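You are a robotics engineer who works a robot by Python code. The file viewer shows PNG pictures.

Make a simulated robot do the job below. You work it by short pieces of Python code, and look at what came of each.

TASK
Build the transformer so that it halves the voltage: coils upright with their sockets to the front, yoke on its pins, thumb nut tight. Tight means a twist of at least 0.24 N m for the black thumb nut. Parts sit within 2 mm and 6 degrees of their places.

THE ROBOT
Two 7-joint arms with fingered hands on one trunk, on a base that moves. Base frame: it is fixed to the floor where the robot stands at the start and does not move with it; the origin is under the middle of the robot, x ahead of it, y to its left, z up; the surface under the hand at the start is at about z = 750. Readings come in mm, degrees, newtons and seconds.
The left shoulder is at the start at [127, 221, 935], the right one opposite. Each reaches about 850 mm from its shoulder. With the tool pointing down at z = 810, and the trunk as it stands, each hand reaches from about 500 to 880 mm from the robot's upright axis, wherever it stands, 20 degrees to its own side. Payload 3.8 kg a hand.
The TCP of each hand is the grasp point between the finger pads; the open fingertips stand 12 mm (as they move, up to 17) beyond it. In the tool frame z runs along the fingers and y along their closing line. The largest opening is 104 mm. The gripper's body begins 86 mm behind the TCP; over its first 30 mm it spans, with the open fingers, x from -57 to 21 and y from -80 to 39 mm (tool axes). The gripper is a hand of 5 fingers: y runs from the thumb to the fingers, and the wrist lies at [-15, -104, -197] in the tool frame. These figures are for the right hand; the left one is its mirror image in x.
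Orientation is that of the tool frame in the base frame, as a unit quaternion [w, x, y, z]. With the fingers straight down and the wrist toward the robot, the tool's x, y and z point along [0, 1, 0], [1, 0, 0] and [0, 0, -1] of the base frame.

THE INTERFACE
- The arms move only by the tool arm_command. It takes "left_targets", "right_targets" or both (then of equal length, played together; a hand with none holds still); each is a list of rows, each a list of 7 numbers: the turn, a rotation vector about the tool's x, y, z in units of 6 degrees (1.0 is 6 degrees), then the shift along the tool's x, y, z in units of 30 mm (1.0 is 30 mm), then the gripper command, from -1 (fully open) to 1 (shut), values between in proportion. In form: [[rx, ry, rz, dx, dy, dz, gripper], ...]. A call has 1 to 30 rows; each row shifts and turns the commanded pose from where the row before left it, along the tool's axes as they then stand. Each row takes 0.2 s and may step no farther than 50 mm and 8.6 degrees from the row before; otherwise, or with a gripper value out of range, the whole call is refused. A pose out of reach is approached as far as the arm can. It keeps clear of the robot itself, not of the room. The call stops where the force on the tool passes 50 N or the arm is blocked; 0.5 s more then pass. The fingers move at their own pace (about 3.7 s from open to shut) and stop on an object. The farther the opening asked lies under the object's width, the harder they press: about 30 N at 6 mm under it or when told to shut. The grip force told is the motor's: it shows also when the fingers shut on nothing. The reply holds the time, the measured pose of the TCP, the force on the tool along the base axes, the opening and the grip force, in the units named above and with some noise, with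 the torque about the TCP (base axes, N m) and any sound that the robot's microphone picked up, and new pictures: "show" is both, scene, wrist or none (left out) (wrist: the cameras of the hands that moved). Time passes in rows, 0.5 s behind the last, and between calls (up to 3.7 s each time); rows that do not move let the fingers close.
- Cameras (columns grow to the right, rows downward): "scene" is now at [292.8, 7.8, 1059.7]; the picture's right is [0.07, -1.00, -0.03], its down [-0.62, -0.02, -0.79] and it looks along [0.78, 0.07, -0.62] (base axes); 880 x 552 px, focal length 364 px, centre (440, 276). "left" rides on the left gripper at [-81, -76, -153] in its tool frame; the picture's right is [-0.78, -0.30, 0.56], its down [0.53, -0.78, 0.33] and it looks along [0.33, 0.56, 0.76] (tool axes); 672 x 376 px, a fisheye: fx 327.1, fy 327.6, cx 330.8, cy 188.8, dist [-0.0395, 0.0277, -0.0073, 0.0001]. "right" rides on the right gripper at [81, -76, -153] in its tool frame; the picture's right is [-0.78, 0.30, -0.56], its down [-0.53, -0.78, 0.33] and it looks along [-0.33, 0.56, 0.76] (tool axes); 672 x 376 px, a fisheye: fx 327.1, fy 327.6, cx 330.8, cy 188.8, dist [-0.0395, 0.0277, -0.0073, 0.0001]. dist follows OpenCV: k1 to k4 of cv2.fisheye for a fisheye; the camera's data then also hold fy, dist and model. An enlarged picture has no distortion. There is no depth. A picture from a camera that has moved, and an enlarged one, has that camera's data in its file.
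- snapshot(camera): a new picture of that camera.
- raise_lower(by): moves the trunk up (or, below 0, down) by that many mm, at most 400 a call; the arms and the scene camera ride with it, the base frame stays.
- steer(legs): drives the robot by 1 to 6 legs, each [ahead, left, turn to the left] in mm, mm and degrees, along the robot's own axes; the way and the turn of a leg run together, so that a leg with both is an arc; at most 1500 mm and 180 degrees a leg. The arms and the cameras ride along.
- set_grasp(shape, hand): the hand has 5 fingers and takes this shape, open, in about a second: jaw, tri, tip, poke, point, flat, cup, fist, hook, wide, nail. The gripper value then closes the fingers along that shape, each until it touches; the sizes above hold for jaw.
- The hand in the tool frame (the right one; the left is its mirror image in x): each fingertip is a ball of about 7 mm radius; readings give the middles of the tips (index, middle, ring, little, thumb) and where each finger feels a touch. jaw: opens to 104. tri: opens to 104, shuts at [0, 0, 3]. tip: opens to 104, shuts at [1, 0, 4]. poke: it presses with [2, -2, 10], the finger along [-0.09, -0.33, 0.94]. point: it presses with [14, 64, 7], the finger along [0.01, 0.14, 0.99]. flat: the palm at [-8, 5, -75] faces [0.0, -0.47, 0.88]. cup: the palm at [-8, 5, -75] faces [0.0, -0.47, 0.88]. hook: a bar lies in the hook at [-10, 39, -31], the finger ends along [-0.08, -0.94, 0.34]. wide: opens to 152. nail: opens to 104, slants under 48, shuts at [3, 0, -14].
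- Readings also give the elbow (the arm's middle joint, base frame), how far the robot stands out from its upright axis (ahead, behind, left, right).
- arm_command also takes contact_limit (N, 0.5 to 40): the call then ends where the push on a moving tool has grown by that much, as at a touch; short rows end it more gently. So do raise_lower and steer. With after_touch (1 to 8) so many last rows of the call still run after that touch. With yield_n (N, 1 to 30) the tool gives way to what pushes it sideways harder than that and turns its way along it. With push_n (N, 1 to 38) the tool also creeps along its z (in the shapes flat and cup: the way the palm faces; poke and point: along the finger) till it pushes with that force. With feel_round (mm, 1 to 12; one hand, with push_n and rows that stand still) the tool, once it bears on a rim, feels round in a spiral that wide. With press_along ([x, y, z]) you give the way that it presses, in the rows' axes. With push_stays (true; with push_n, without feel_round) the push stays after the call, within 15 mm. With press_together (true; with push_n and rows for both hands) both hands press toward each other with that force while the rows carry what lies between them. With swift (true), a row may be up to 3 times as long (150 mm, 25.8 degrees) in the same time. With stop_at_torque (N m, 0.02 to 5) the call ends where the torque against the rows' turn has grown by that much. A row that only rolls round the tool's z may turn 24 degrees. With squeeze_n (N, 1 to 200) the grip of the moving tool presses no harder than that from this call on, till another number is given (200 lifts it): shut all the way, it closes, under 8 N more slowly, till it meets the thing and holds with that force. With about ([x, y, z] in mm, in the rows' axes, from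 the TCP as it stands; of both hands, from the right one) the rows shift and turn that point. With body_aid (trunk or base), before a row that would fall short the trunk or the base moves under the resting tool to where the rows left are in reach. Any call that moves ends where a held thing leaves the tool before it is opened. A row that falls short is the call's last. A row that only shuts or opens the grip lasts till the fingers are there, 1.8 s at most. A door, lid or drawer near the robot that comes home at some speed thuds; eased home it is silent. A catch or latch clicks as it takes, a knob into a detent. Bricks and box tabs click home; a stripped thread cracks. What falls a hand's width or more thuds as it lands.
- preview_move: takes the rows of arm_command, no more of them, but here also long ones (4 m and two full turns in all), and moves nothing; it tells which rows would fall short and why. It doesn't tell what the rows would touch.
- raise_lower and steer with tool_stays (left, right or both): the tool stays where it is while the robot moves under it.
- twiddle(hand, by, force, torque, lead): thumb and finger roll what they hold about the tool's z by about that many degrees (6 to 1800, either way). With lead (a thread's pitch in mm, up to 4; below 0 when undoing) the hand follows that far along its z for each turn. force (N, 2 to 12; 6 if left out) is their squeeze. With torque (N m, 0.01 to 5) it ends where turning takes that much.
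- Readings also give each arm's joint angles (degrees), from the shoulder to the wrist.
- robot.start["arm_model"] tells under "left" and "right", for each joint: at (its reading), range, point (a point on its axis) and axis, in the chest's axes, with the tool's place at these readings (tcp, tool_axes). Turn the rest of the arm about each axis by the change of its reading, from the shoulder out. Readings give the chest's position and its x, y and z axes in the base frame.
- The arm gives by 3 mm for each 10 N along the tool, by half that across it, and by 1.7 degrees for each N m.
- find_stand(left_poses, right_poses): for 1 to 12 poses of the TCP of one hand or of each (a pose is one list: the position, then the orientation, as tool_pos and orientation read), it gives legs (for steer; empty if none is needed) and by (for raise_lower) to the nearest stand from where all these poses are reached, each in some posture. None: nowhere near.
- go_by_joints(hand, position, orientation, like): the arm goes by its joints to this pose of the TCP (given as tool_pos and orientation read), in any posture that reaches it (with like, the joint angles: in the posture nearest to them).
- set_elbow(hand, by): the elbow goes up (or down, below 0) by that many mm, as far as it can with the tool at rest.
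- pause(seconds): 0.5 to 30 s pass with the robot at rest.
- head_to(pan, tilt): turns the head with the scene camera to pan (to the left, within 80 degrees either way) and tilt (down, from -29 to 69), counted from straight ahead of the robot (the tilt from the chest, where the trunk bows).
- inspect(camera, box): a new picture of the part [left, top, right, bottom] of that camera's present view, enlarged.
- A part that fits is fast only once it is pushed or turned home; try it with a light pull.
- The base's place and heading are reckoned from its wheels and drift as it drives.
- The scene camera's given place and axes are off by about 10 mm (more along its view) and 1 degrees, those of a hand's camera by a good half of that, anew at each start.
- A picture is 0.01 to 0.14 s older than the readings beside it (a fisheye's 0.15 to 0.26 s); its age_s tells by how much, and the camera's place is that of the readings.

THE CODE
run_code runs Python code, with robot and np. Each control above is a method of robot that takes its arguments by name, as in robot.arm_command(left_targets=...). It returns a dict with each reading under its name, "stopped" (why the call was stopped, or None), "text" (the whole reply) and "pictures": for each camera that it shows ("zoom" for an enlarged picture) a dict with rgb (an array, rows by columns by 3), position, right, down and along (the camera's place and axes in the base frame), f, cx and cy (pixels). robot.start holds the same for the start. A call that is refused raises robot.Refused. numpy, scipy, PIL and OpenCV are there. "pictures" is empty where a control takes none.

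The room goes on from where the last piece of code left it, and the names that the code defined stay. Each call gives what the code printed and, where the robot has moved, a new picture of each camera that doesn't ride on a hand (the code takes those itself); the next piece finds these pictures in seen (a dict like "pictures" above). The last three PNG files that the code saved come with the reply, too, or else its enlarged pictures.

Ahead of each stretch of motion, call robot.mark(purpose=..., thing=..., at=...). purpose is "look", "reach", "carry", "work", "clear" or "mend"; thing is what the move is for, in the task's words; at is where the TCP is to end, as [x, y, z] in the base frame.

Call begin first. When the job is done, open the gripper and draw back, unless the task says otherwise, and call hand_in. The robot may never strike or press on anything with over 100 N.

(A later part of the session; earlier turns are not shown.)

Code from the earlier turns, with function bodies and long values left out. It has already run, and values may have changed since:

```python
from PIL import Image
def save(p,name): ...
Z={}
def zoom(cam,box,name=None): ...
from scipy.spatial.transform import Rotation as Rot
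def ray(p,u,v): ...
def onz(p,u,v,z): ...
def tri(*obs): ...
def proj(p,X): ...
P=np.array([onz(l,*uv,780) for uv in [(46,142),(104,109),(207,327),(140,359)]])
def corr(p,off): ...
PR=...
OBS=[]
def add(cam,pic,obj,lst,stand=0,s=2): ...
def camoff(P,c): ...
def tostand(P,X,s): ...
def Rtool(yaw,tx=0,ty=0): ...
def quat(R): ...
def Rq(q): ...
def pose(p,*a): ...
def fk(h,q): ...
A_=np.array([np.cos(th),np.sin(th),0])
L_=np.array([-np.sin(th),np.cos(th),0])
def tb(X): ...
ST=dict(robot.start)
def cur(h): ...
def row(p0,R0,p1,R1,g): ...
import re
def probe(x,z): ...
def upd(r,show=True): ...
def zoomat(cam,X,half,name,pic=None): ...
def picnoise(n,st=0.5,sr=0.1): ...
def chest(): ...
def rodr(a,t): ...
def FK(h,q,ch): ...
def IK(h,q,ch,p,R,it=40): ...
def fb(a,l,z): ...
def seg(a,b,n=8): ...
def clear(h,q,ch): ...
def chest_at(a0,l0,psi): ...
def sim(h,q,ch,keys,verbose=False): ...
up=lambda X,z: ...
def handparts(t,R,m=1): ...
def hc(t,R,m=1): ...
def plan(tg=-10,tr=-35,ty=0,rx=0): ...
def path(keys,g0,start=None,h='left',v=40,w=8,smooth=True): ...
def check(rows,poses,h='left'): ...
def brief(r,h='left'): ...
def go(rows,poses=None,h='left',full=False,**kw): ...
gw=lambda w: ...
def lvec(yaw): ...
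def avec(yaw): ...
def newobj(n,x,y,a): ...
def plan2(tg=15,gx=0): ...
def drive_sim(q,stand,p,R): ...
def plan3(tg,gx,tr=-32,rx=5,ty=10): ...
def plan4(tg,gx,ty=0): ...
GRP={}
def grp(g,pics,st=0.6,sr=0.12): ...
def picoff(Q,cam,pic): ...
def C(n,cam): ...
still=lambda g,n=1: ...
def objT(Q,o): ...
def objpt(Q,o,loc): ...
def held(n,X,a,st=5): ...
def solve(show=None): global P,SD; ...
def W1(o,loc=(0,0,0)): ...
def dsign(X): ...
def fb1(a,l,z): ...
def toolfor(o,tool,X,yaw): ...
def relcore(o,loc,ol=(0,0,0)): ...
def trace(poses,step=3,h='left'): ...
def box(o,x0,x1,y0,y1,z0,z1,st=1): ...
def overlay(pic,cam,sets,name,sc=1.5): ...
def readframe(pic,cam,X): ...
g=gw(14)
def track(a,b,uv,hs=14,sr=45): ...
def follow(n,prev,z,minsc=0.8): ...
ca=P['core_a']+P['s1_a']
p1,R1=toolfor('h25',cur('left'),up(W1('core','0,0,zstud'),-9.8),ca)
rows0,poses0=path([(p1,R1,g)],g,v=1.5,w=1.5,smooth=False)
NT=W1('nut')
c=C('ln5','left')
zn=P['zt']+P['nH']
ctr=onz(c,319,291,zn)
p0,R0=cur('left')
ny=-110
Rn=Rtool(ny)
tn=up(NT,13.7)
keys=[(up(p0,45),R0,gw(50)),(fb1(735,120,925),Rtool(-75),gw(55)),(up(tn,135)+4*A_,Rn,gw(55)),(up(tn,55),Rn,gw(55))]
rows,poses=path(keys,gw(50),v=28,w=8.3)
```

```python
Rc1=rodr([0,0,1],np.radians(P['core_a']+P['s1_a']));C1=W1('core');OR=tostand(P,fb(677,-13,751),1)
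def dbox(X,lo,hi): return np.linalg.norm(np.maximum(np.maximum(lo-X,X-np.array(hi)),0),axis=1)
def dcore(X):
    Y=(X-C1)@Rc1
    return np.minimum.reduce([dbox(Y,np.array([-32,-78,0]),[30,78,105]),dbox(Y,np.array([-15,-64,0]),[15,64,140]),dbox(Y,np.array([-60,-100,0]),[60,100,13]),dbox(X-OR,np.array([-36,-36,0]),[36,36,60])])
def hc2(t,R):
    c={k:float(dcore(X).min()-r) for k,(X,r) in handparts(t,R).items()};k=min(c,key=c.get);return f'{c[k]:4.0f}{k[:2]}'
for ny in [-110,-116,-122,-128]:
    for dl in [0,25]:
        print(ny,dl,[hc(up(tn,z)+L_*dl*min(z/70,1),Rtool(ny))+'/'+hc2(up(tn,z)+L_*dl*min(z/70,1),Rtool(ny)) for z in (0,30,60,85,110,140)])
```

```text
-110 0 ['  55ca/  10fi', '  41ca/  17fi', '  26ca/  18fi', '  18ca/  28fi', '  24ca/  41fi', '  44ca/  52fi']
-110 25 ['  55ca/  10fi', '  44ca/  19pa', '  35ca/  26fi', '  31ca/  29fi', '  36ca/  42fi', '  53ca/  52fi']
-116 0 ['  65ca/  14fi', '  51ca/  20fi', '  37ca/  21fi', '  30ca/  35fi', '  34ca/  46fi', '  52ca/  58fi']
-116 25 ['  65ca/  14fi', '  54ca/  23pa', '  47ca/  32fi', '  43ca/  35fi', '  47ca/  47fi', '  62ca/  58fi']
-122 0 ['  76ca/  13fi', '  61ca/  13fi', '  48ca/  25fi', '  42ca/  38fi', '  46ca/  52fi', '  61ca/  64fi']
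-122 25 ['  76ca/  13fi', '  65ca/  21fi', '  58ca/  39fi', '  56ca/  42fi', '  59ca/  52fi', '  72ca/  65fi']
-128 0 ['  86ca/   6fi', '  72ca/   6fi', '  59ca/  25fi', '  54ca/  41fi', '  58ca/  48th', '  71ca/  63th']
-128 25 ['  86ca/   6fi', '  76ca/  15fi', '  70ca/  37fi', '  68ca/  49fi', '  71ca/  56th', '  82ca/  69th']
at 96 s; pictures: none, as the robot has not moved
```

```python
ny=-118;Rn=Rtool(ny)
keys=[(up(p0,45),R0,gw(50)),(fb1(735,130,925),Rtool(-80),gw(60)),(up(tn,128)+4*A_+25*L_,Rn,gw(70)),(up(tn,62)+22*L_,Rn,gw(80))]
rows,poses=path(keys,gw(50),v=28,w=8.3);check(rows,poses)
robot.mark(purpose='reach',thing='thumb nut',at=tn.tolist())
r=go(rows,poses)
r=upd(robot.set_grasp(shape='tip',hand='left'),False);brief(r);print(ST['left_fingertips'])
print(clear('left',ST['left_joint angles'],chest()))
Z['l27']=robot.snapshot(camera='left')['pictures']['left'];save(Z['l27'],'l27.png')
p=zoomat('left',up(NT,12),56,'ln27',Z['l27']);print(proj(C('ln27','left'),up(NT,P['nH'])))
p=zoom('scene',[330,165,477,257],'sc27')
```

```text
17 rows; sign clearance (48, 'cam') q [ 47.  64. -67.  72. 117. -52. -78.] | every row is in reach
left fingertips at the last pose, as now bent (base frame): [[680.0, -101.0, 822.0], [696.0, -110.0, 822.0], [710.0, -117.0, 826.0], [722.0, -126.0, 838.0], [715.0, -46.0, 823.0]]
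t 100.2 stopped None pos [699.2, -74.0, 826.4] F [-0.1, -1.0, 0.0] M [0.02, -0.04, 0.04] w 81.2 gf 0.0 q [44.7, 64.0, -63.5, 73.1, 115.0, -52.7, -76.9] elbow [590.4, 261.5, 1154.0]
t 101.1 stopped None pos [699.4, -72.9, 826.8] F [-0.5, -0.6, -0.5] M [-0.03, 0.01, 0.02] w 91.5 gf 0.0 q [44.7, 64.1, -63.5, 73.3, 114.9, -52.6, -76.8] elbow [588.9, 258.9, 1152.1]
[[0.8, 58.4, 1.5], [9.0, -2.6, -42.1], [24.4, -7.8, -51.2], [37.2, -8.9, -55.9], [-0.1, -59.4, 1.0]]
{'upper': 235.69086004326414, 'fore': 104.24622423903423, 'wrist': 106.66063884573441, 'flange': 107.55542657055605, 'cam': 49.73510057180954, 'palm': 118.29681240703059, 'thumb': 142.34323820225234, 'fing': 138.84936892137517}
[[316.2 317.4]]
at 102 s; pictures: scene, l27.png, ln27.png, sc27.png
```

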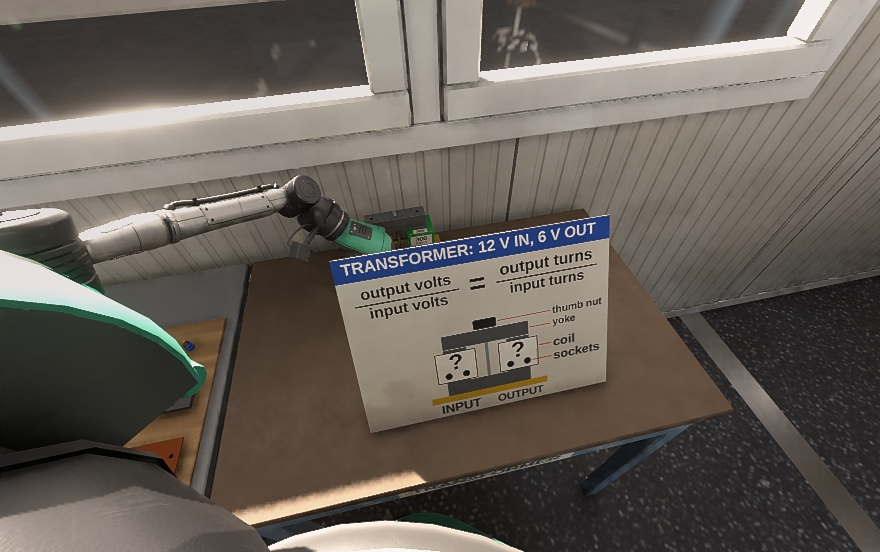

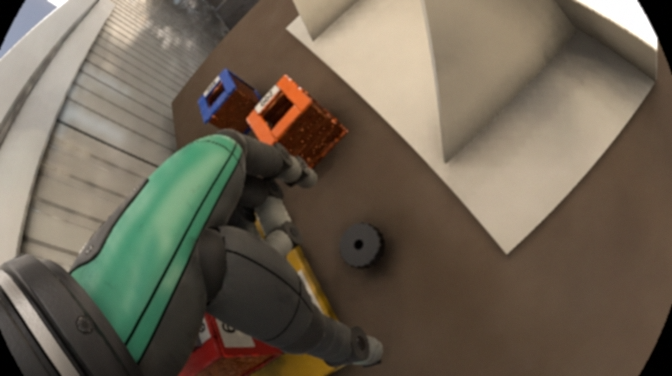

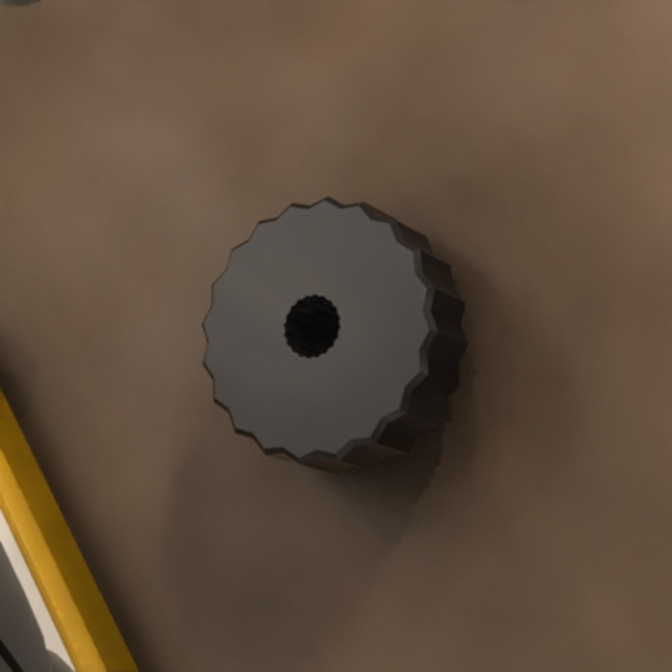

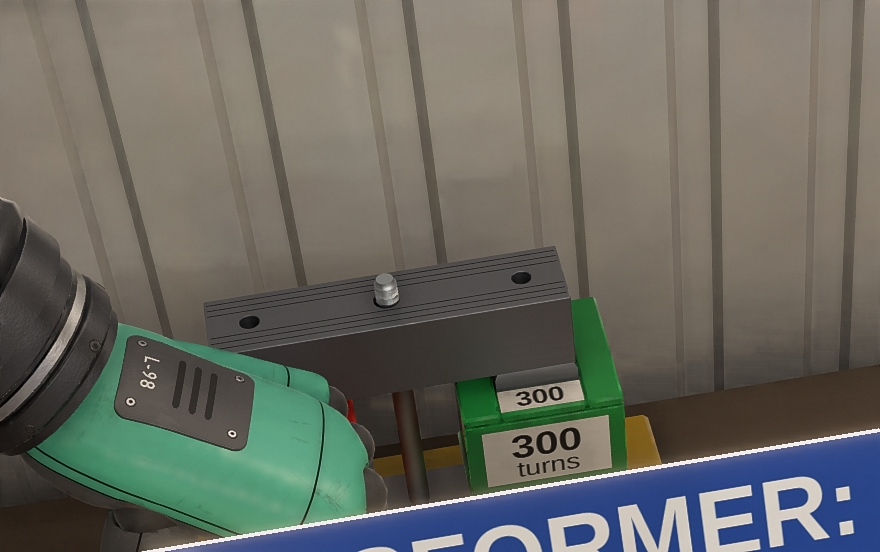

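```python
grp('L27',['ln27'],1.0);add('left','ln27','nut',[('0,0,nH',(312.5,326))],stand=1,s=2)
solve('nut|nH|zt')
NTr=readframe('ln27','left',W1('nut','0,0,nH'));print(NTr,W1('nut','0,0,nH'))
tn=up(NTr,-4.8+3.3)+0.5*lvec(ny)+0.5*avec(ny)
rows,poses=path([(up(tn,32)+4*L_,Rn,gw(62)),(up(tn,14),Rn,gw(52)),(tn,Rn,gw(52))],gw(92),v=7.5)
check(rows,poses)
robot.mark(purpose='reach',thing='thumb nut',at=tn.tolist())
r=go(rows,poses,contact_limit=5);print(tn,ST['left_fingertips'],clear('left',ST['left_joint angles'],chest()))
p=zoomat('left',up(NT,12),70,'ln28')
```

```text
zt=750.92(0.9), nut_x=697.52(0.9), nut_y=-87.23(0.9), nut_a=-0.00(15.0), nH=14.42(1.1)
rms 0.642219319106408
[694.5 -96.9 765.4] [693.7 -97.  765.3]
11 rows; sign clearance (50, 'cam') q [ 44.  52. -64.  59. 115. -51. -84.] | every row is in reach
left fingertips at the last pose, as now bent (base frame): [[668.0, -152.0, 761.0], [705.0, -101.0, 810.0], [720.0, -106.0, 818.0], [731.0, -110.0, 825.0], [723.0, -47.0, 761.0]]
t 107.1 stopped None pos [694.3, -100.3, 762.2] F [-0.2, 0.3, 0.5] M [-0.01, 0.01, 0.0] w 51.1 gf 0.2 q [44.2, 51.9, -64.8, 57.8, 115.9, -51.1, -84.7] elbow [578.2, 215.0, 1114.3]
[694.8 -97.6 763.9] [[0.4, 31.9, 4.1], [8.6, -3.4, -46.3], [24.5, -6.8, -55.4], [36.6, -8.6, -62.5], [0.9, -33.9, 3.3]] {'upper': 176.30861863484355, 'fore': 73.28092662278664, 'wrist': 115.48787366833398, 'flange': 124.65702508928325, 'cam': 71.28037914739431, 'palm': 154.4620619442039, 'thumb': 178.4265280296924, 'fing': 174.1916998375737}
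at 107 s; pictures: scene, ln28.png
```

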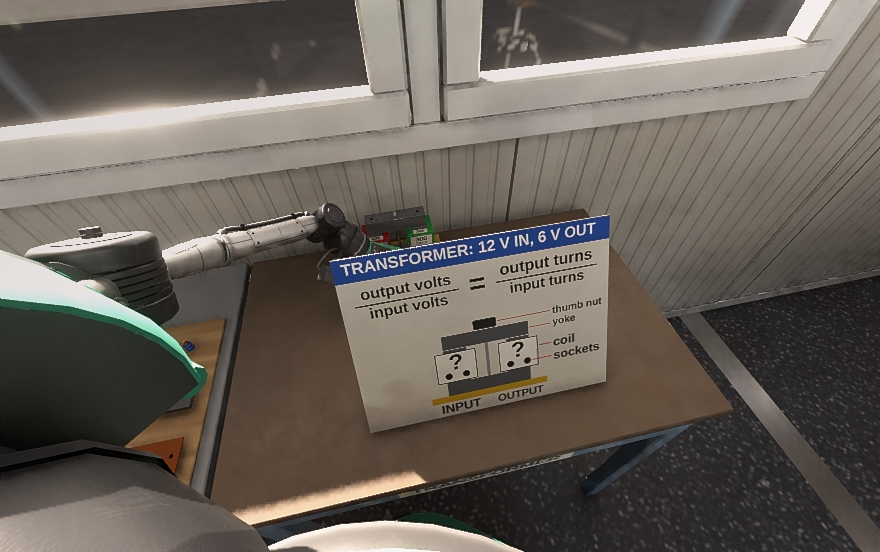

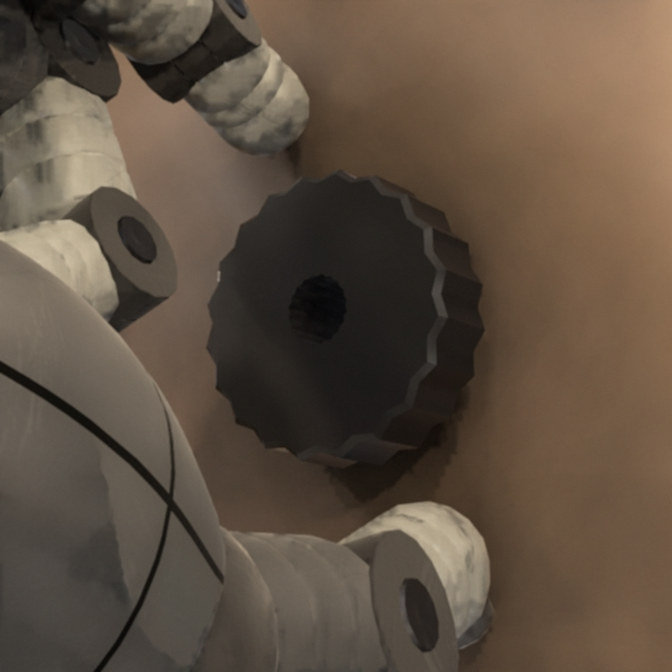

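```python
grp('L28',['ln28'],1.0);add('left','ln28','nut',[('0,0,nH',(318,308.5))],stand=1,s=2)
solve('nut|nH|zt|left')
N2=readframe('ln28','left',W1('nut','0,0,nH'));p0,R0=cur('left');print(N2,R0.T@(N2-p0))
c=corr(Z['ln28'],camoff(P,'left'));print(proj(c,[p0+R0@ST['left_fingertips'][i] for i in (0,4)]))
print(R0.T@(np.array(Z['ln28']['position'])-p0), np.degrees(Rot.from_matrix(Rn.T@R0).as_rotvec()))
```

```text
zt=750.89(0.9), left0=-2.35(0.5), left1=-1.99(0.5), left2=4.85(0.7), left3=-0.07(0.1), left4=0.58(0.1), left5=0.33(0.1), nut_x=697.47(0.9), nut_y=-87.25(0.9), nut_a=-0.00(15.0), nH=14.51(1.1)
rms 0.6414316123190775
[693.6 -97.4 765.6] [-2.  -2.2 -3.4]
[[259.8 110.2]
 [416.1 576. ]]
[ -81.3  -76.6 -152.8] [-0.2  0.1 -0.2]
at 107 s; pictures: none, as the robot has not moved
```

```python
d=np.array([-2.0,-1.3,-2.0])/30
r=go([[0,0,0,*(d/2),gw(48)],[0,0,0,*(d/2),gw(45)],[0,0,0,0,0,0,1.0]],squeeze_n=8)
print(ST['left_fingertips'],ST.get('left_touch'))
p=zoom('left',[265,195,405,335],'ln29')
```

```text
t 108.4 stopped None pos [692.8, -99.3, 765.4] F [-0.7, 0.2, 0.1] M [0.02, 0.01, -0.02] w 33.3 gf 8.7 q [44.2, 52.5, -64.8, 58.9, 115.7, -50.9, -84.0] elbow [578.6, 216.0, 1121.0]
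[[-0.5, 22.6, 3.4], [9.4, -4.5, -52.8], [26.0, -7.1, -60.4], [35.5, -8.3, -65.9], [0.5, -24.0, 1.8]] [[-1.0, 17.0, 3.2], None, None, None, [-0.4, -17.2, 2.1]]
at 108 s; pictures: scene, ln29.png
```

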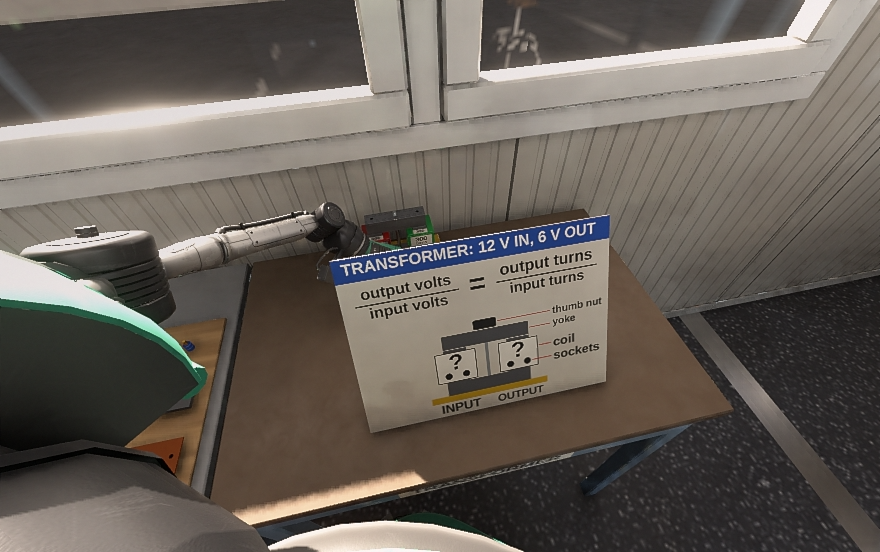

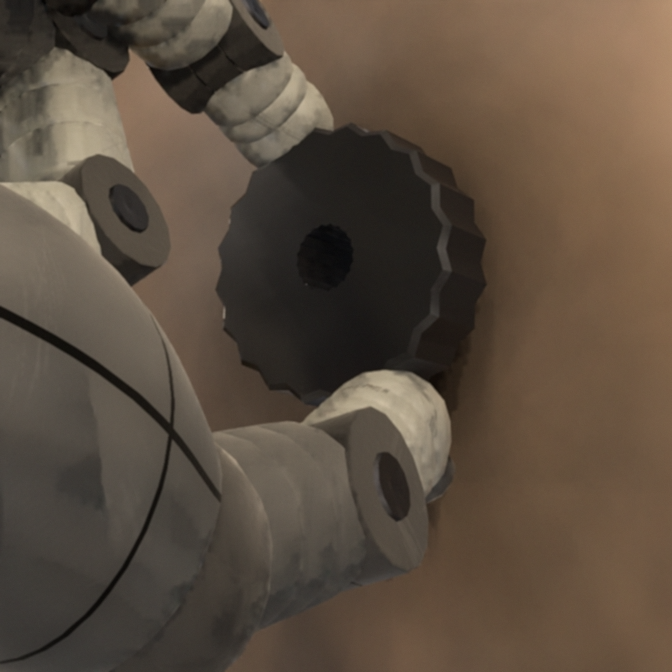

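```python
p0,R0=cur('left');STUD=W1('core','0,0,zstud');Rs_=Rtool(-32);p1=up(STUD,21)
keys=[(up(p0,25)+3*L_,R0,1),(up(p0,75)+25*L_,R0,1),(up(p0,130)+25*L_+8*A_,Rtool(-112),1),(fb1(750,110,932),Rtool(-72),1),(up(p1,12),Rs_,1),(p1,Rs_,1)]
rows,poses=path(keys,1,v=24,w=8.3);check(rows,poses)
robot.mark(purpose='carry',thing='thumb nut',at=up(STUD,12).tolist())
r=go(rows,poses);print(p1,ST['left_fingertips'],clear('left',ST['left_joint angles'],chest()))
p=zoom('left',[265,195,405,335],'ln30')
p=zoom('left',[265,150,495,376],'lc30')
p=zoom('scene',[330,165,477,257],'sc30')
```

```text
17 rows; sign clearance (44, 'cam') q [ 62.  58. -70.  82.  46. -57.  55.] | every row is in reach
left fingertips at the last pose, as now bent (base frame): [[810.0, -172.0, 917.0], [793.0, -150.0, 972.0], [799.0, -135.0, 980.0], [805.0, -125.0, 986.0], [772.0, -147.0, 918.0]]
t 112.3 stopped None pos [791.0, -159.1, 920.4] F [0.6, 0.4, -0.1] M [0.01, 0.0, 0.01] w 32.9 gf 8.0 q [61.7, 58.2, -69.5, 81.3, 46.1, -56.7, 53.8] elbow [601.4, 213.8, 1176.1]
[ 791.  -159.8  920.9] [[-0.9, 20.8, 3.1], [9.0, -3.6, -58.1], [25.2, -3.8, -66.1], [36.4, -4.8, -70.1], [0.6, -23.1, 3.7]] {'upper': 206.66124666094902, 'fore': 108.34853932672368, 'wrist': 107.41153364141601, 'flange': 128.8153719348742, 'cam': 126.8408829843743, 'palm': 163.8962386628334, 'thumb': 163.05689070543173, 'fing': 277.2527293613995}
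at 112 s; pictures: scene, ln30.png, lc30.png, sc30.png
```

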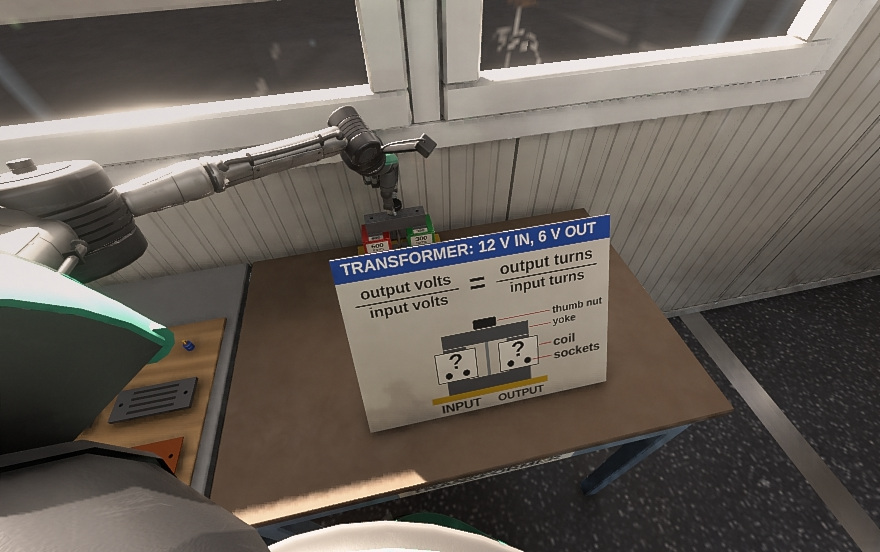

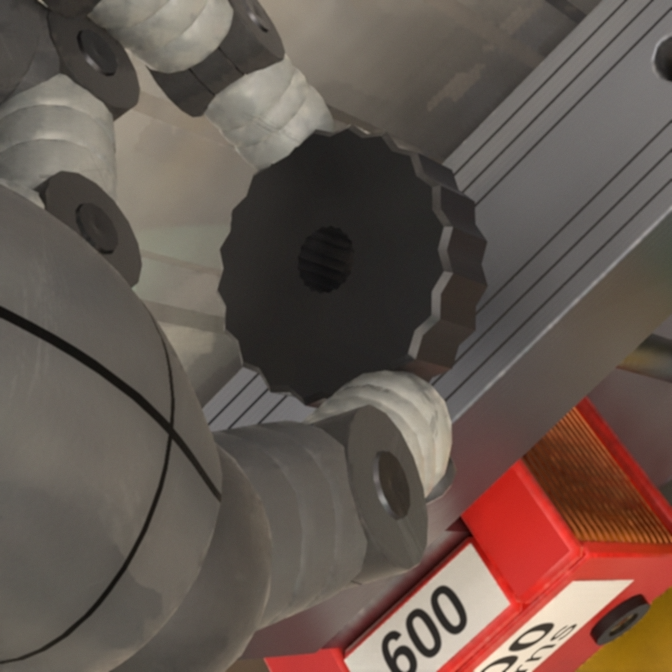

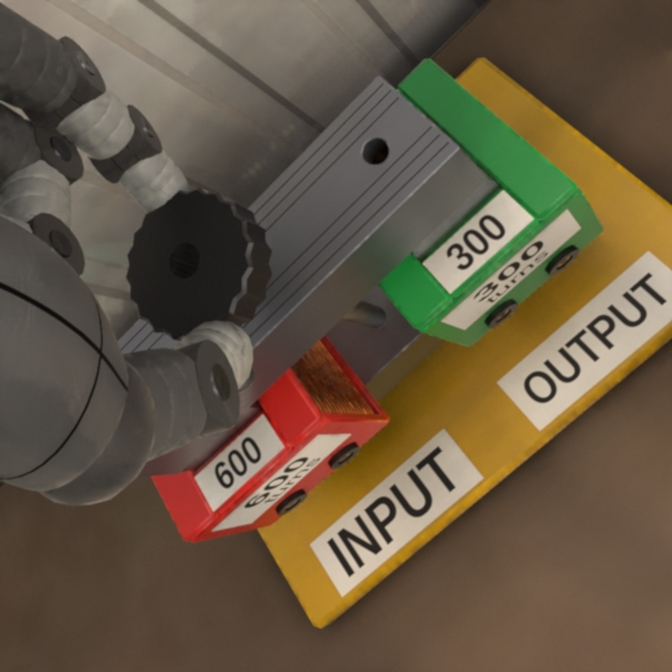

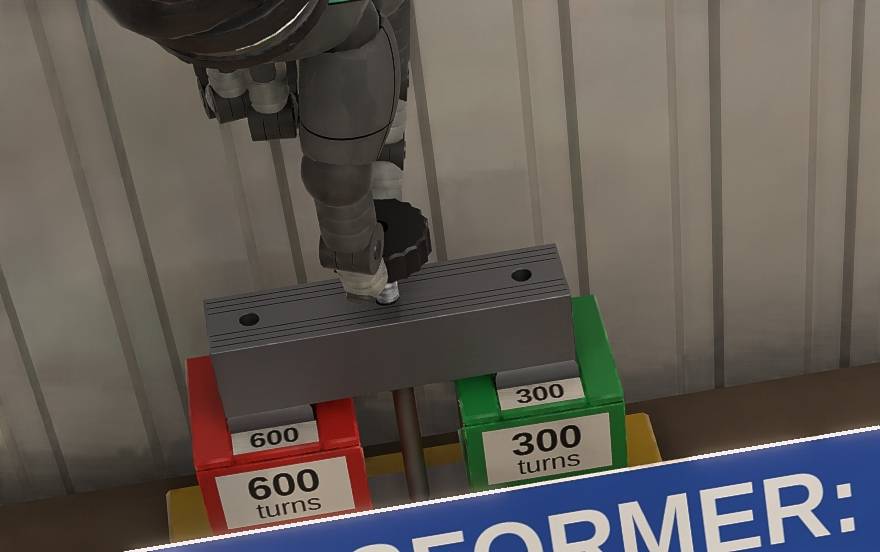

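```python
grp('L30',['lc30','ln30'],1.0);grp('S30',['sc30']);held('h30',[791,-160,907],-18,0.5);held('y30',[791,-160,861],-18,0.2)
add('left','lc30','core',[('-pf,pl,zp',(316,629)),('pb,-pl,zp',(479,56))],stand=1,s=1.5)
add('left','lc30','y30',[('0,-sp,yH',(374.5,151.5)),('yW/2,-yL/2,yH',(381,75)),('-yW/2,-yL/2,yH',(458,148)),('-yW/2,-yL/2,0',(497,186))],s=1.5)
add('scene','sc30','y30',[('0,-sp,yH',(521,274.8)),('0,sp,yH',(248.5,319.3)),('yW/2,-yL/2,yH',(554,243)),('-yW/2,-yL/2,yH',(571,294)),('-yW/2,-yL/2,0',(576,360)),('yW/2,yL/2,yH',(203,301)),('-yW/2,yL/2,yH',(210,353)),('-yW/2,yL/2,0',(225,418))],s=1.2)
add('scene','sc30','core',[(o[4],track('sc22','sc30',o[5],sr=8)[0]) for o in OBS if o[1]=='sc22' and o[4].startswith('pb')],stand=1,s=1.0)
add('left','ln30','h30',[('0,0,nH',(326,259))],s=1.5);add('scene','sc30','h30',[('0,0,nH',(378,228))],s=2.5)
solve('h30|y30');print(relcore('h30','0,0,zstud'),relcore('y30','0,0,zleg'))
p0,R0=cur('left');print(R0.T@(readframe('ln30','left',objpt(P,'h30','0,0,nH'))-p0))
def circ(c,r,n=36):
    X=[c+r*avec(a) for a in np.linspace(0,360,n+1)];return list(zip(X[:-1],X[1:]))
sets=[('yellow',circ(objpt(P,'h30','0,0,nH'),17.5)+circ(objpt(P,'h30','0,0,nH'),4)),('cyan',[(W1('core','0,0,zsh'),W1('core','0,0,zstud'))])]
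overlay('sc30','scene',sets,'o2.png',3);Image.open('o2.png').crop((850,500,1500,1050)).point(lambda v:min(255,int(255*(v/255)**0.6))).save('o2.png');overlay('ln30','left',sets,'o1.png',1)
```

```text
h30_x=790.27(1.3), h30_y=-159.44(0.6), h30_a=-18.00(15.0), h30_z=907.11(2.0), h30_p=-0.00(0.5), h30_r=-0.00(0.5), y30_x=789.84(1.0), y30_y=-158.74(0.6), y30_a=-17.43(0.3), y30_z=862.42(1.2), y30_p=0.19(0.2), y30_r=-0.05(0.2)
rms 0.6751931160711053
('left', 'lc30', 0, 'y30', '-yW/2,-yL/2,0', (497, 186), 1.5) [-5.8 -6. ]
(array([-0.9,  0.2,  7.2]), np.float64(-0.15), np.float64(-0.0), np.float64(-0.0)) (array([-1.5,  0.7,  1.4]), np.float64(0.42), np.float64(0.19), np.float64(-0.05))
[-0.5  0.3 -0.9]
at 112 s; pictures: o2.png, o1.png
```

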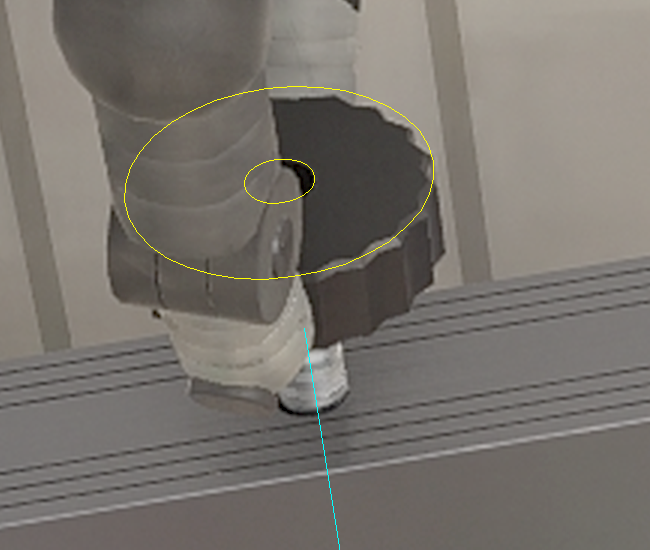

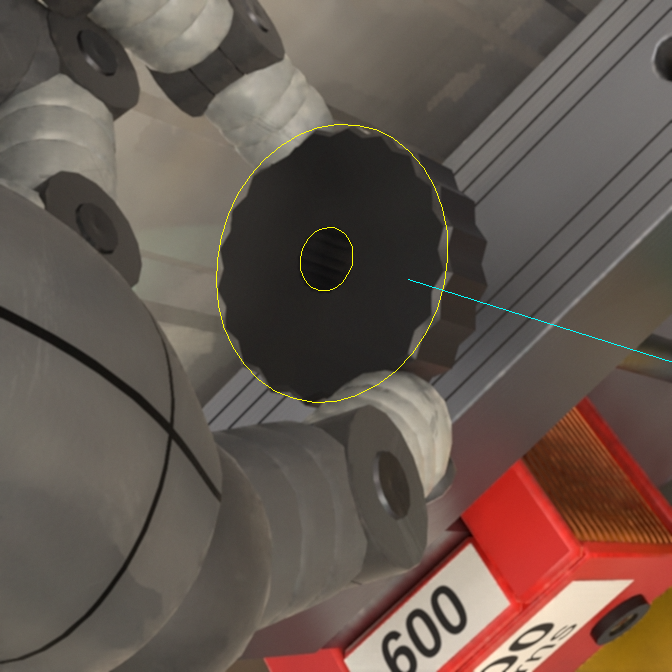

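```python
OBS[:]=[o for o in OBS if not(o[1]=='lc30' and o[5]==(497,186))]
p0,R0=cur('left');ca=P['core_a']+P['s1_a']
rows,poses=path([(up(p0,-15)+0.2*avec(ca),Rs_,1)],1,v=1.5,smooth=False)
r=go(rows,poses,contact_limit=2.5);print(ST['left_fingertips'])
p=zoom('left',[265,195,405,335],'ln31')
p=zoom('left',[265,150,495,376],'lc31')
p=zoom('scene',[330,165,477,257],'sc31')
```

```text
t 114.5 stopped stopped in row 9 (left hand): the force on the tool changed by as much as was asked; the commanded pose now lies on the row's line, as far along as the tool got pos [791.0, -159.9, 912.7] F [1.1, -0.1, 1.4] M [-0.03, -0.02, -0.02] w 32.8 gf 8.1 q [60.7, 57.8, -69.7, 80.8, 44.7, -55.5, 54.6] elbow [600.5, 213.5, 1171.8]
[[-0.5, 20.8, 4.0], [9.0, -3.6, -58.1], [25.2, -3.8, -66.1], [36.4, -4.8, -70.1], [-0.6, -22.8, 1.4]]
at 115 s; pictures: scene, ln31.png, lc31.png, sc31.png
```

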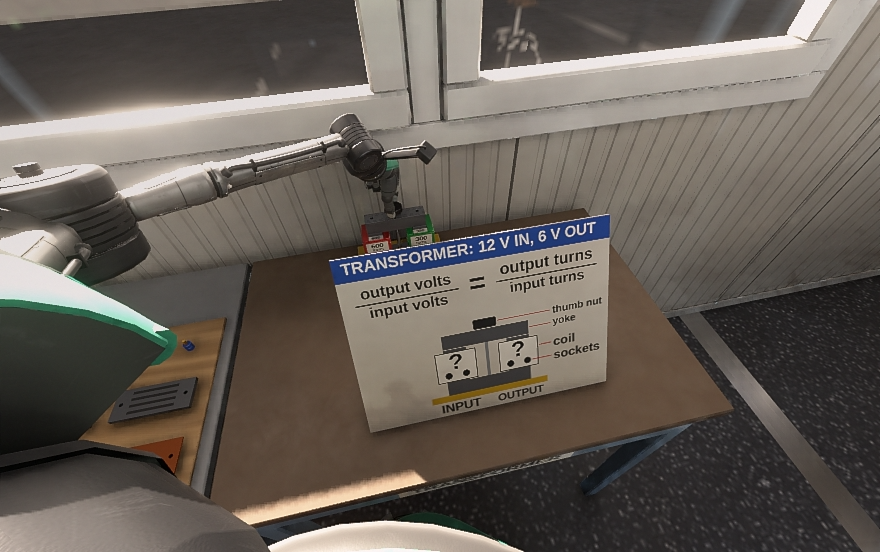

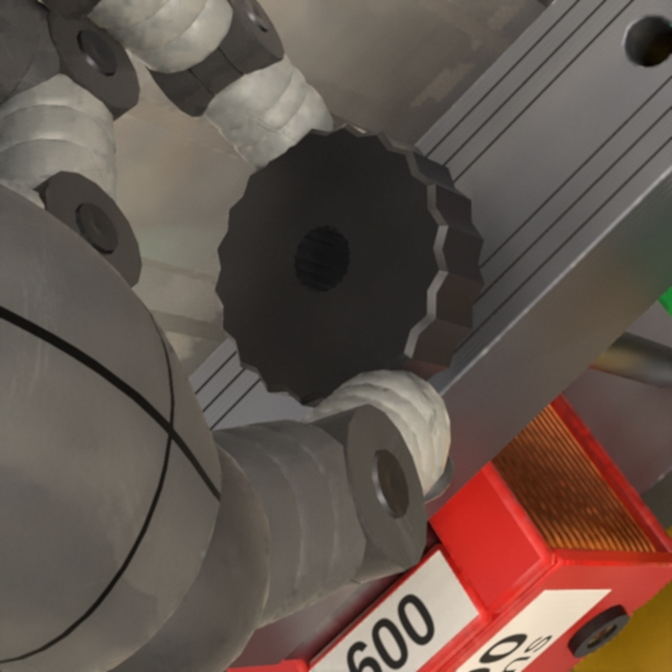

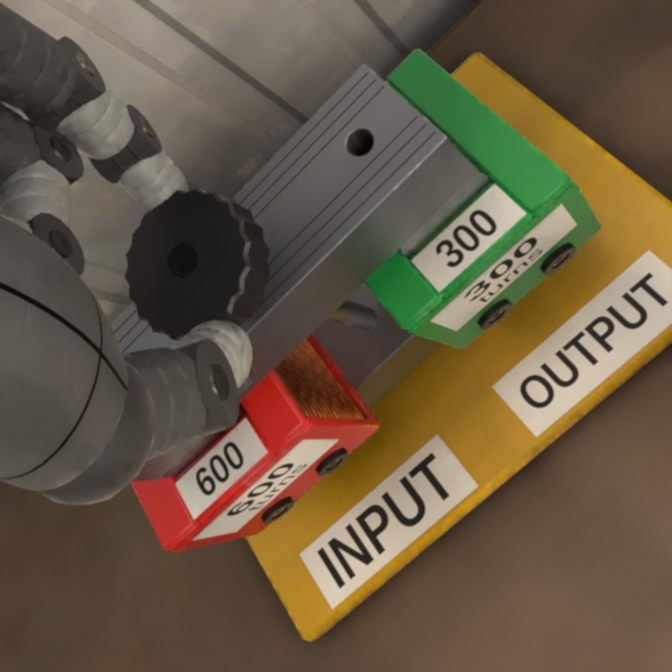

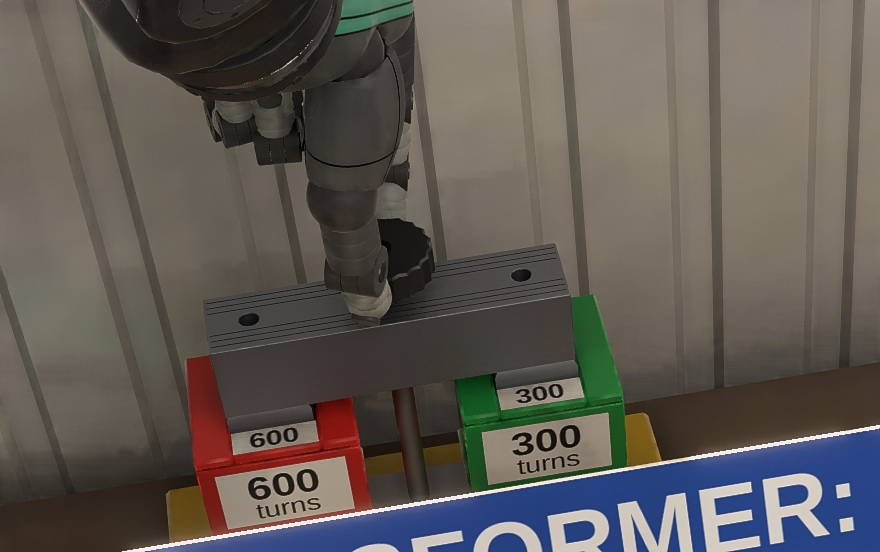

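```python
ims=[]
for pic,cam,h in [('lc26','left',35),('lc5','left',35),('sc27','scene',25),('lc12','left',45)]:
    c=C(pic,cam);a,b=proj(c,[STUD,up(STUD,-10)]);m=(a+b)/2;print(pic,np.linalg.norm(a-b)/10*480/(2*h),'px/mm in crop')
    ims.append(np.array(Image.fromarray(Z[pic]['rgb']).crop((int(m[0]-h),int(m[1]-h),int(m[0]-h)+2*h,int(m[1]-h)+2*h)).resize((480,480),Image.BICUBIC)))
Image.fromarray(np.vstack([np.hstack(ims[:2]),np.hstack(ims[2:])])).save('thread.png')
grp('L31',['lc31','ln31'],1.0);GRP['sc31']='S30';held('h31',[791,-160,899],-18,0.5)
for o in list(OBS):
    if o[1]=='lc30':
        uv,s=track('lc30','lc31',o[5]);print(o[4],np.array(uv),round(s,2))
        if s>0.8: OBS.append(('left','lc31')+o[2:5]+(uv,o[6]))
add('left','ln31','h31',[('0,0,nH',(322,258.5))],s=1.5)
uv,s=track('sc30','sc31',(415,235),hs=20);print(uv,s)
add('scene','sc31','h31',[('0,0,nH',(378+uv[0]-415,229.5+uv[1]-235))],s=2)
solve('h31|y30');print(relcore('h31','0,0,zstud'),relcore('y30','0,0,zleg'))
```

```text
lc26 19.97841843706436 px/mm in crop
lc5 27.580681817618352 px/mm in crop
sc27 21.94236594833183 px/mm in crop
lc12 16.763082152423415 px/mm in crop
-pf,pl,zp [306.  642.5] 0.99
pb,-pl,zp [474.6  50.8] 0.99
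0,-sp,yH [359.  142.8] 0.97
yW/2,-yL/2,yH [366.3  63.3] 0.94
-yW/2,-yL/2,yH [445.3 137.7] 0.98
(418.2657783329487, 254.85499560832977) 0.9134404063224792
y30_x=791.16(0.8), y30_y=-159.14(0.6), y30_a=-17.50(0.3), y30_z=861.33(1.1), y30_p=0.08(0.2), y30_r=-0.06(0.2), h31_x=790.87(1.2), h31_y=-159.71(0.6), h31_a=-18.00(15.0), h31_z=897.62(1.9), h31_p=-0.00(0.5), h31_r=-0.00(0.5)
rms 0.6408085976705385
(array([-0.2,  0.1, -2.3]), np.float64(-0.16), np.float64(-0.0), np.float64(-0.0)) (array([-0.1,  0.7,  0.3]), np.float64(0.34), np.float64(0.08), np.float64(-0.06))
at 115 s; pictures: thread.png
```

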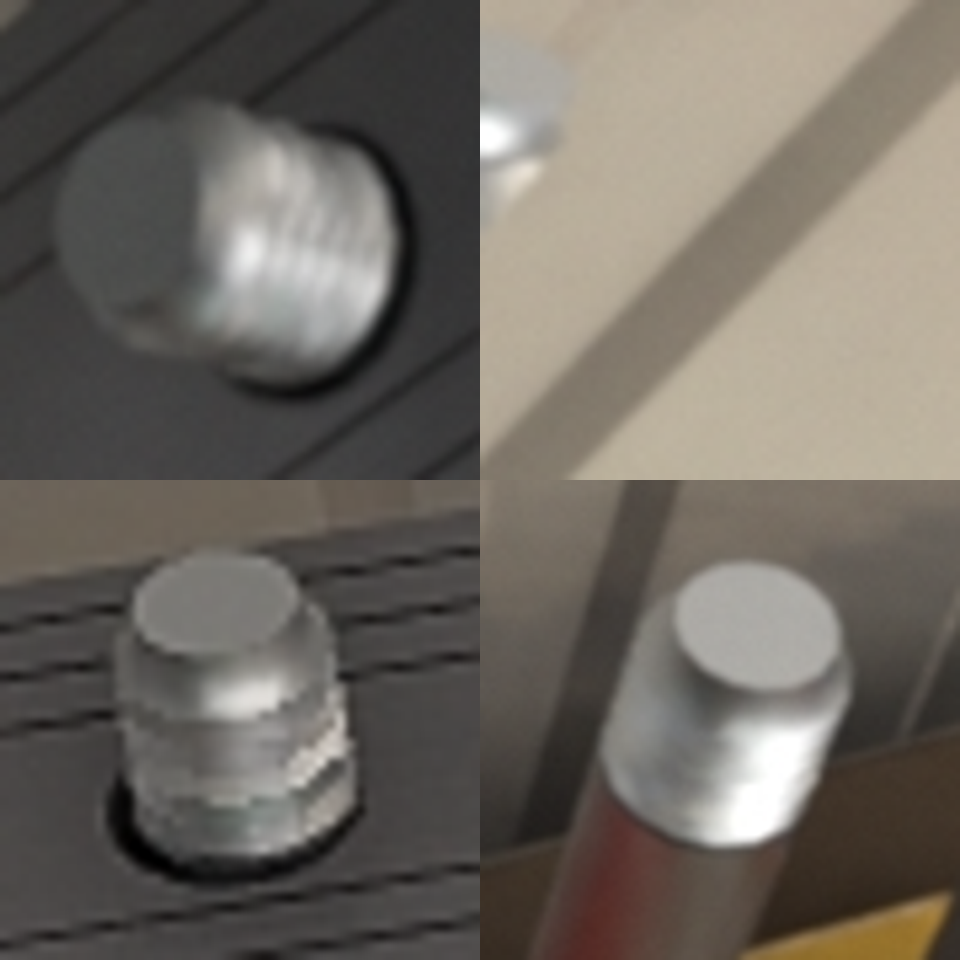

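```python
robot.mark(purpose='work',thing='thumb nut',at=up(cur('left')[0],-7).tolist())
r=upd(robot.twiddle(hand='left',by=360,lead=1.5,torque=0.08))
p=zoom('left',[265,195,405,335],'ln32')
p=zoom('scene',[330,165,477,257],'sc32')
print(track('sc31','sc32',(418,255),hs=20,sr=20),track('sc31','sc32',(521,275),sr=10),track('ln31','ln32',(322,258),hs=45,sr=40))
```

```text
time: 137.0
left_tool_pos: [792.7, -159.8, 911.1]
left_orientation: [0.002, 0.876, 0.482, -0.001]
left_contact_force: [0.2, 0.0, -0.5]
left_moment: [-0.03, 0.01, 0.02]
left_gripper_width: 41.0
left_finger_force: 0.1
left_shape: tip
left_fingertips: [[-0.3, 25.7, 4.2], [9.6, -2.9, -50.2], [25.0, -4.7, -60.0], [36.6, -6.1, -65.1], [0.2, -27.6, 1.5]]
left_joint angles: [60.4, 57.8, -69.5, 80.7, 44.9, -55.0, 54.7]
left_elbow: [600.5, 213.5, 1171.8]
right_tool_pos: [237.7, -439.4, 1379.9]
right_orientation: [0.001, 0.951, 0.309, 0.0]
right_contact_force: [0.4, 0.9, -0.3]
right_moment: [0.0, -0.02, -0.01]
right_gripper_width: 103.7
right_finger_force: 0.0
right_shape: jaw
right_fingertips: [[5.3, 57.7, 2.2], [-11.3, 59.0, 4.2], [-28.0, 59.3, 0.0], [-42.4, 56.4, -19.0], [-0.4, -59.0, 2.3]]
right_joint angles: [113.6, 46.0, -62.2, 88.5, -101.9, 105.5, -141.9]
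right_elbow: [-71.9, -332.8, 1347.5]
trunk travel left (down, up): [-330.0, 127.0]
robot x, y, heading: [127.2, 90.3, -53.8]
stands out: [645.0, 384.0, 522.0, 490.0]
chest position: [118.8, 105.9, 1257.1]
chest axes: [[0.5882, -0.8075, -0.0441], [0.8083, 0.5888, 0.0], [0.026, -0.0356, 0.999]]
head pan, tilt: [24.9, 45.9]
fingers rolled: 359.0
strokes: 11
((418.4457503259182, 259.9562150388956), 0.8913962841033936) ((520.9652071073651, 275.0205783713609), 0.9922782778739929) ((318.2184180766344, 260.64111414551735), 0.9191457629203796)
at 137 s; pictures: scene, ln32.png, sc32.png
```

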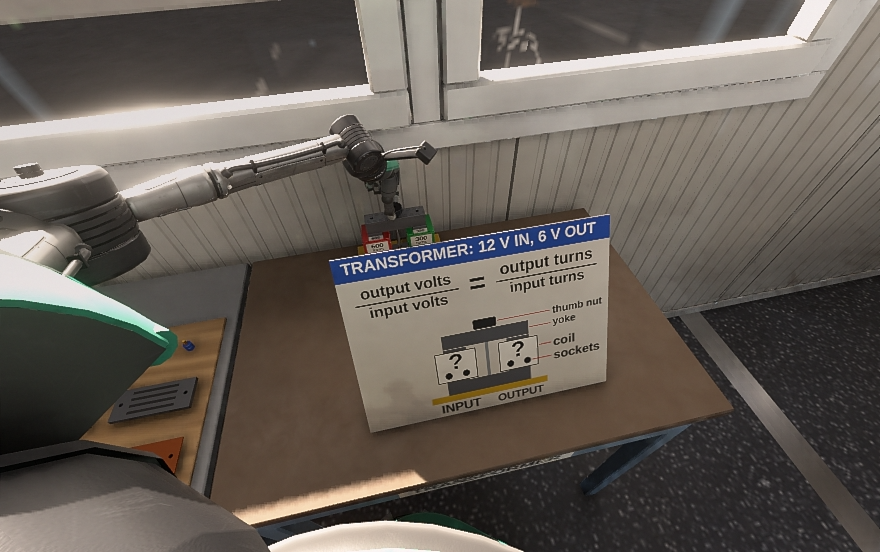

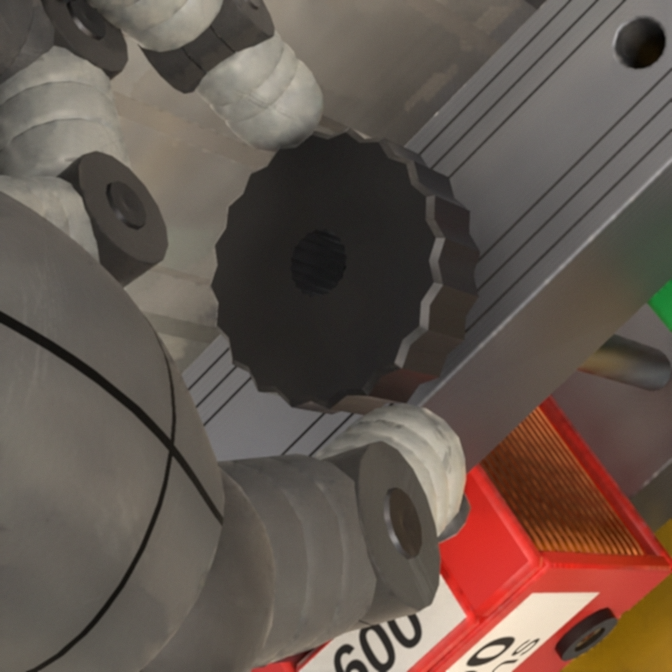

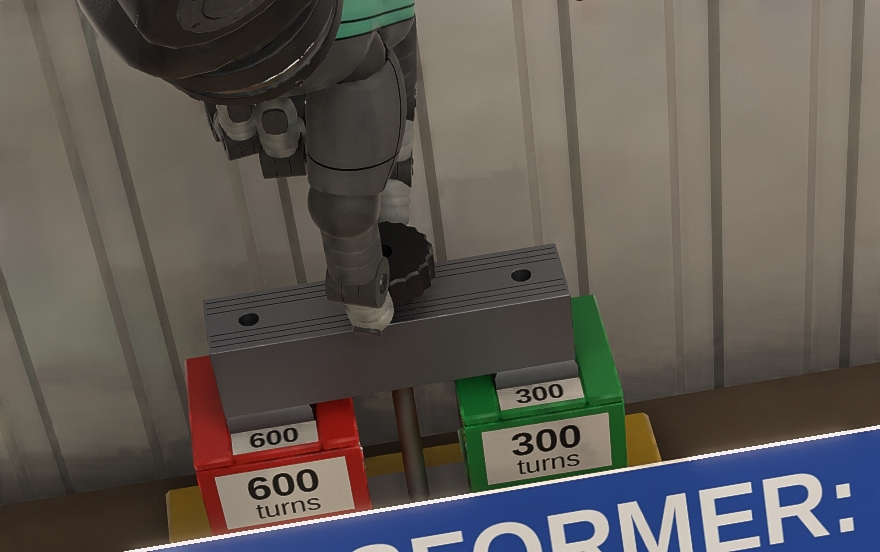

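```python
def tail(r):
    brief(r);print([l for l in r['text'].split('\n') if not re.match(r'(left_|right_|chest|trunk|robot|stands|head|time)',l)])
r=upd(robot.twiddle(hand='left',by=1400,lead=1.5,torque=0.33),False);tail(r)
p=zoom('left',[265,195,405,335],'ln33')
p=zoom('scene',[330,165,477,257],'sc33')
print(track('sc32','sc33',(418,260),hs=20,sr=20),track('sc32','sc33',(521,275),sr=10),track('ln32','ln33',(318,261),hs=45,sr=40))
```

```text
t 215.2 stopped the twist at the wrist rose to the torque asked for pos [793.1, -159.6, 906.3] F [0.7, 0.2, -0.4] M [0.03, -0.04, 0.0] w 37.4 gf 0.1 q [57.2, 56.9, -65.1, 80.2, 43.8, -55.3, 52.2] elbow [599.5, 215.0, 1164.1]
['fingers rolled: 1204.0', 'strokes: 32', 'stopped: the twist at the wrist rose to the torque asked for']
((419.25988855957985, 270.83243049681187), 0.9095837473869324) ((521.5043668746948, 275.17041206359863), 0.889737606048584) ((327.7720358669758, 266.0089586088434), 0.726740300655365)
at 215 s; pictures: scene, ln33.png, sc33.png
```

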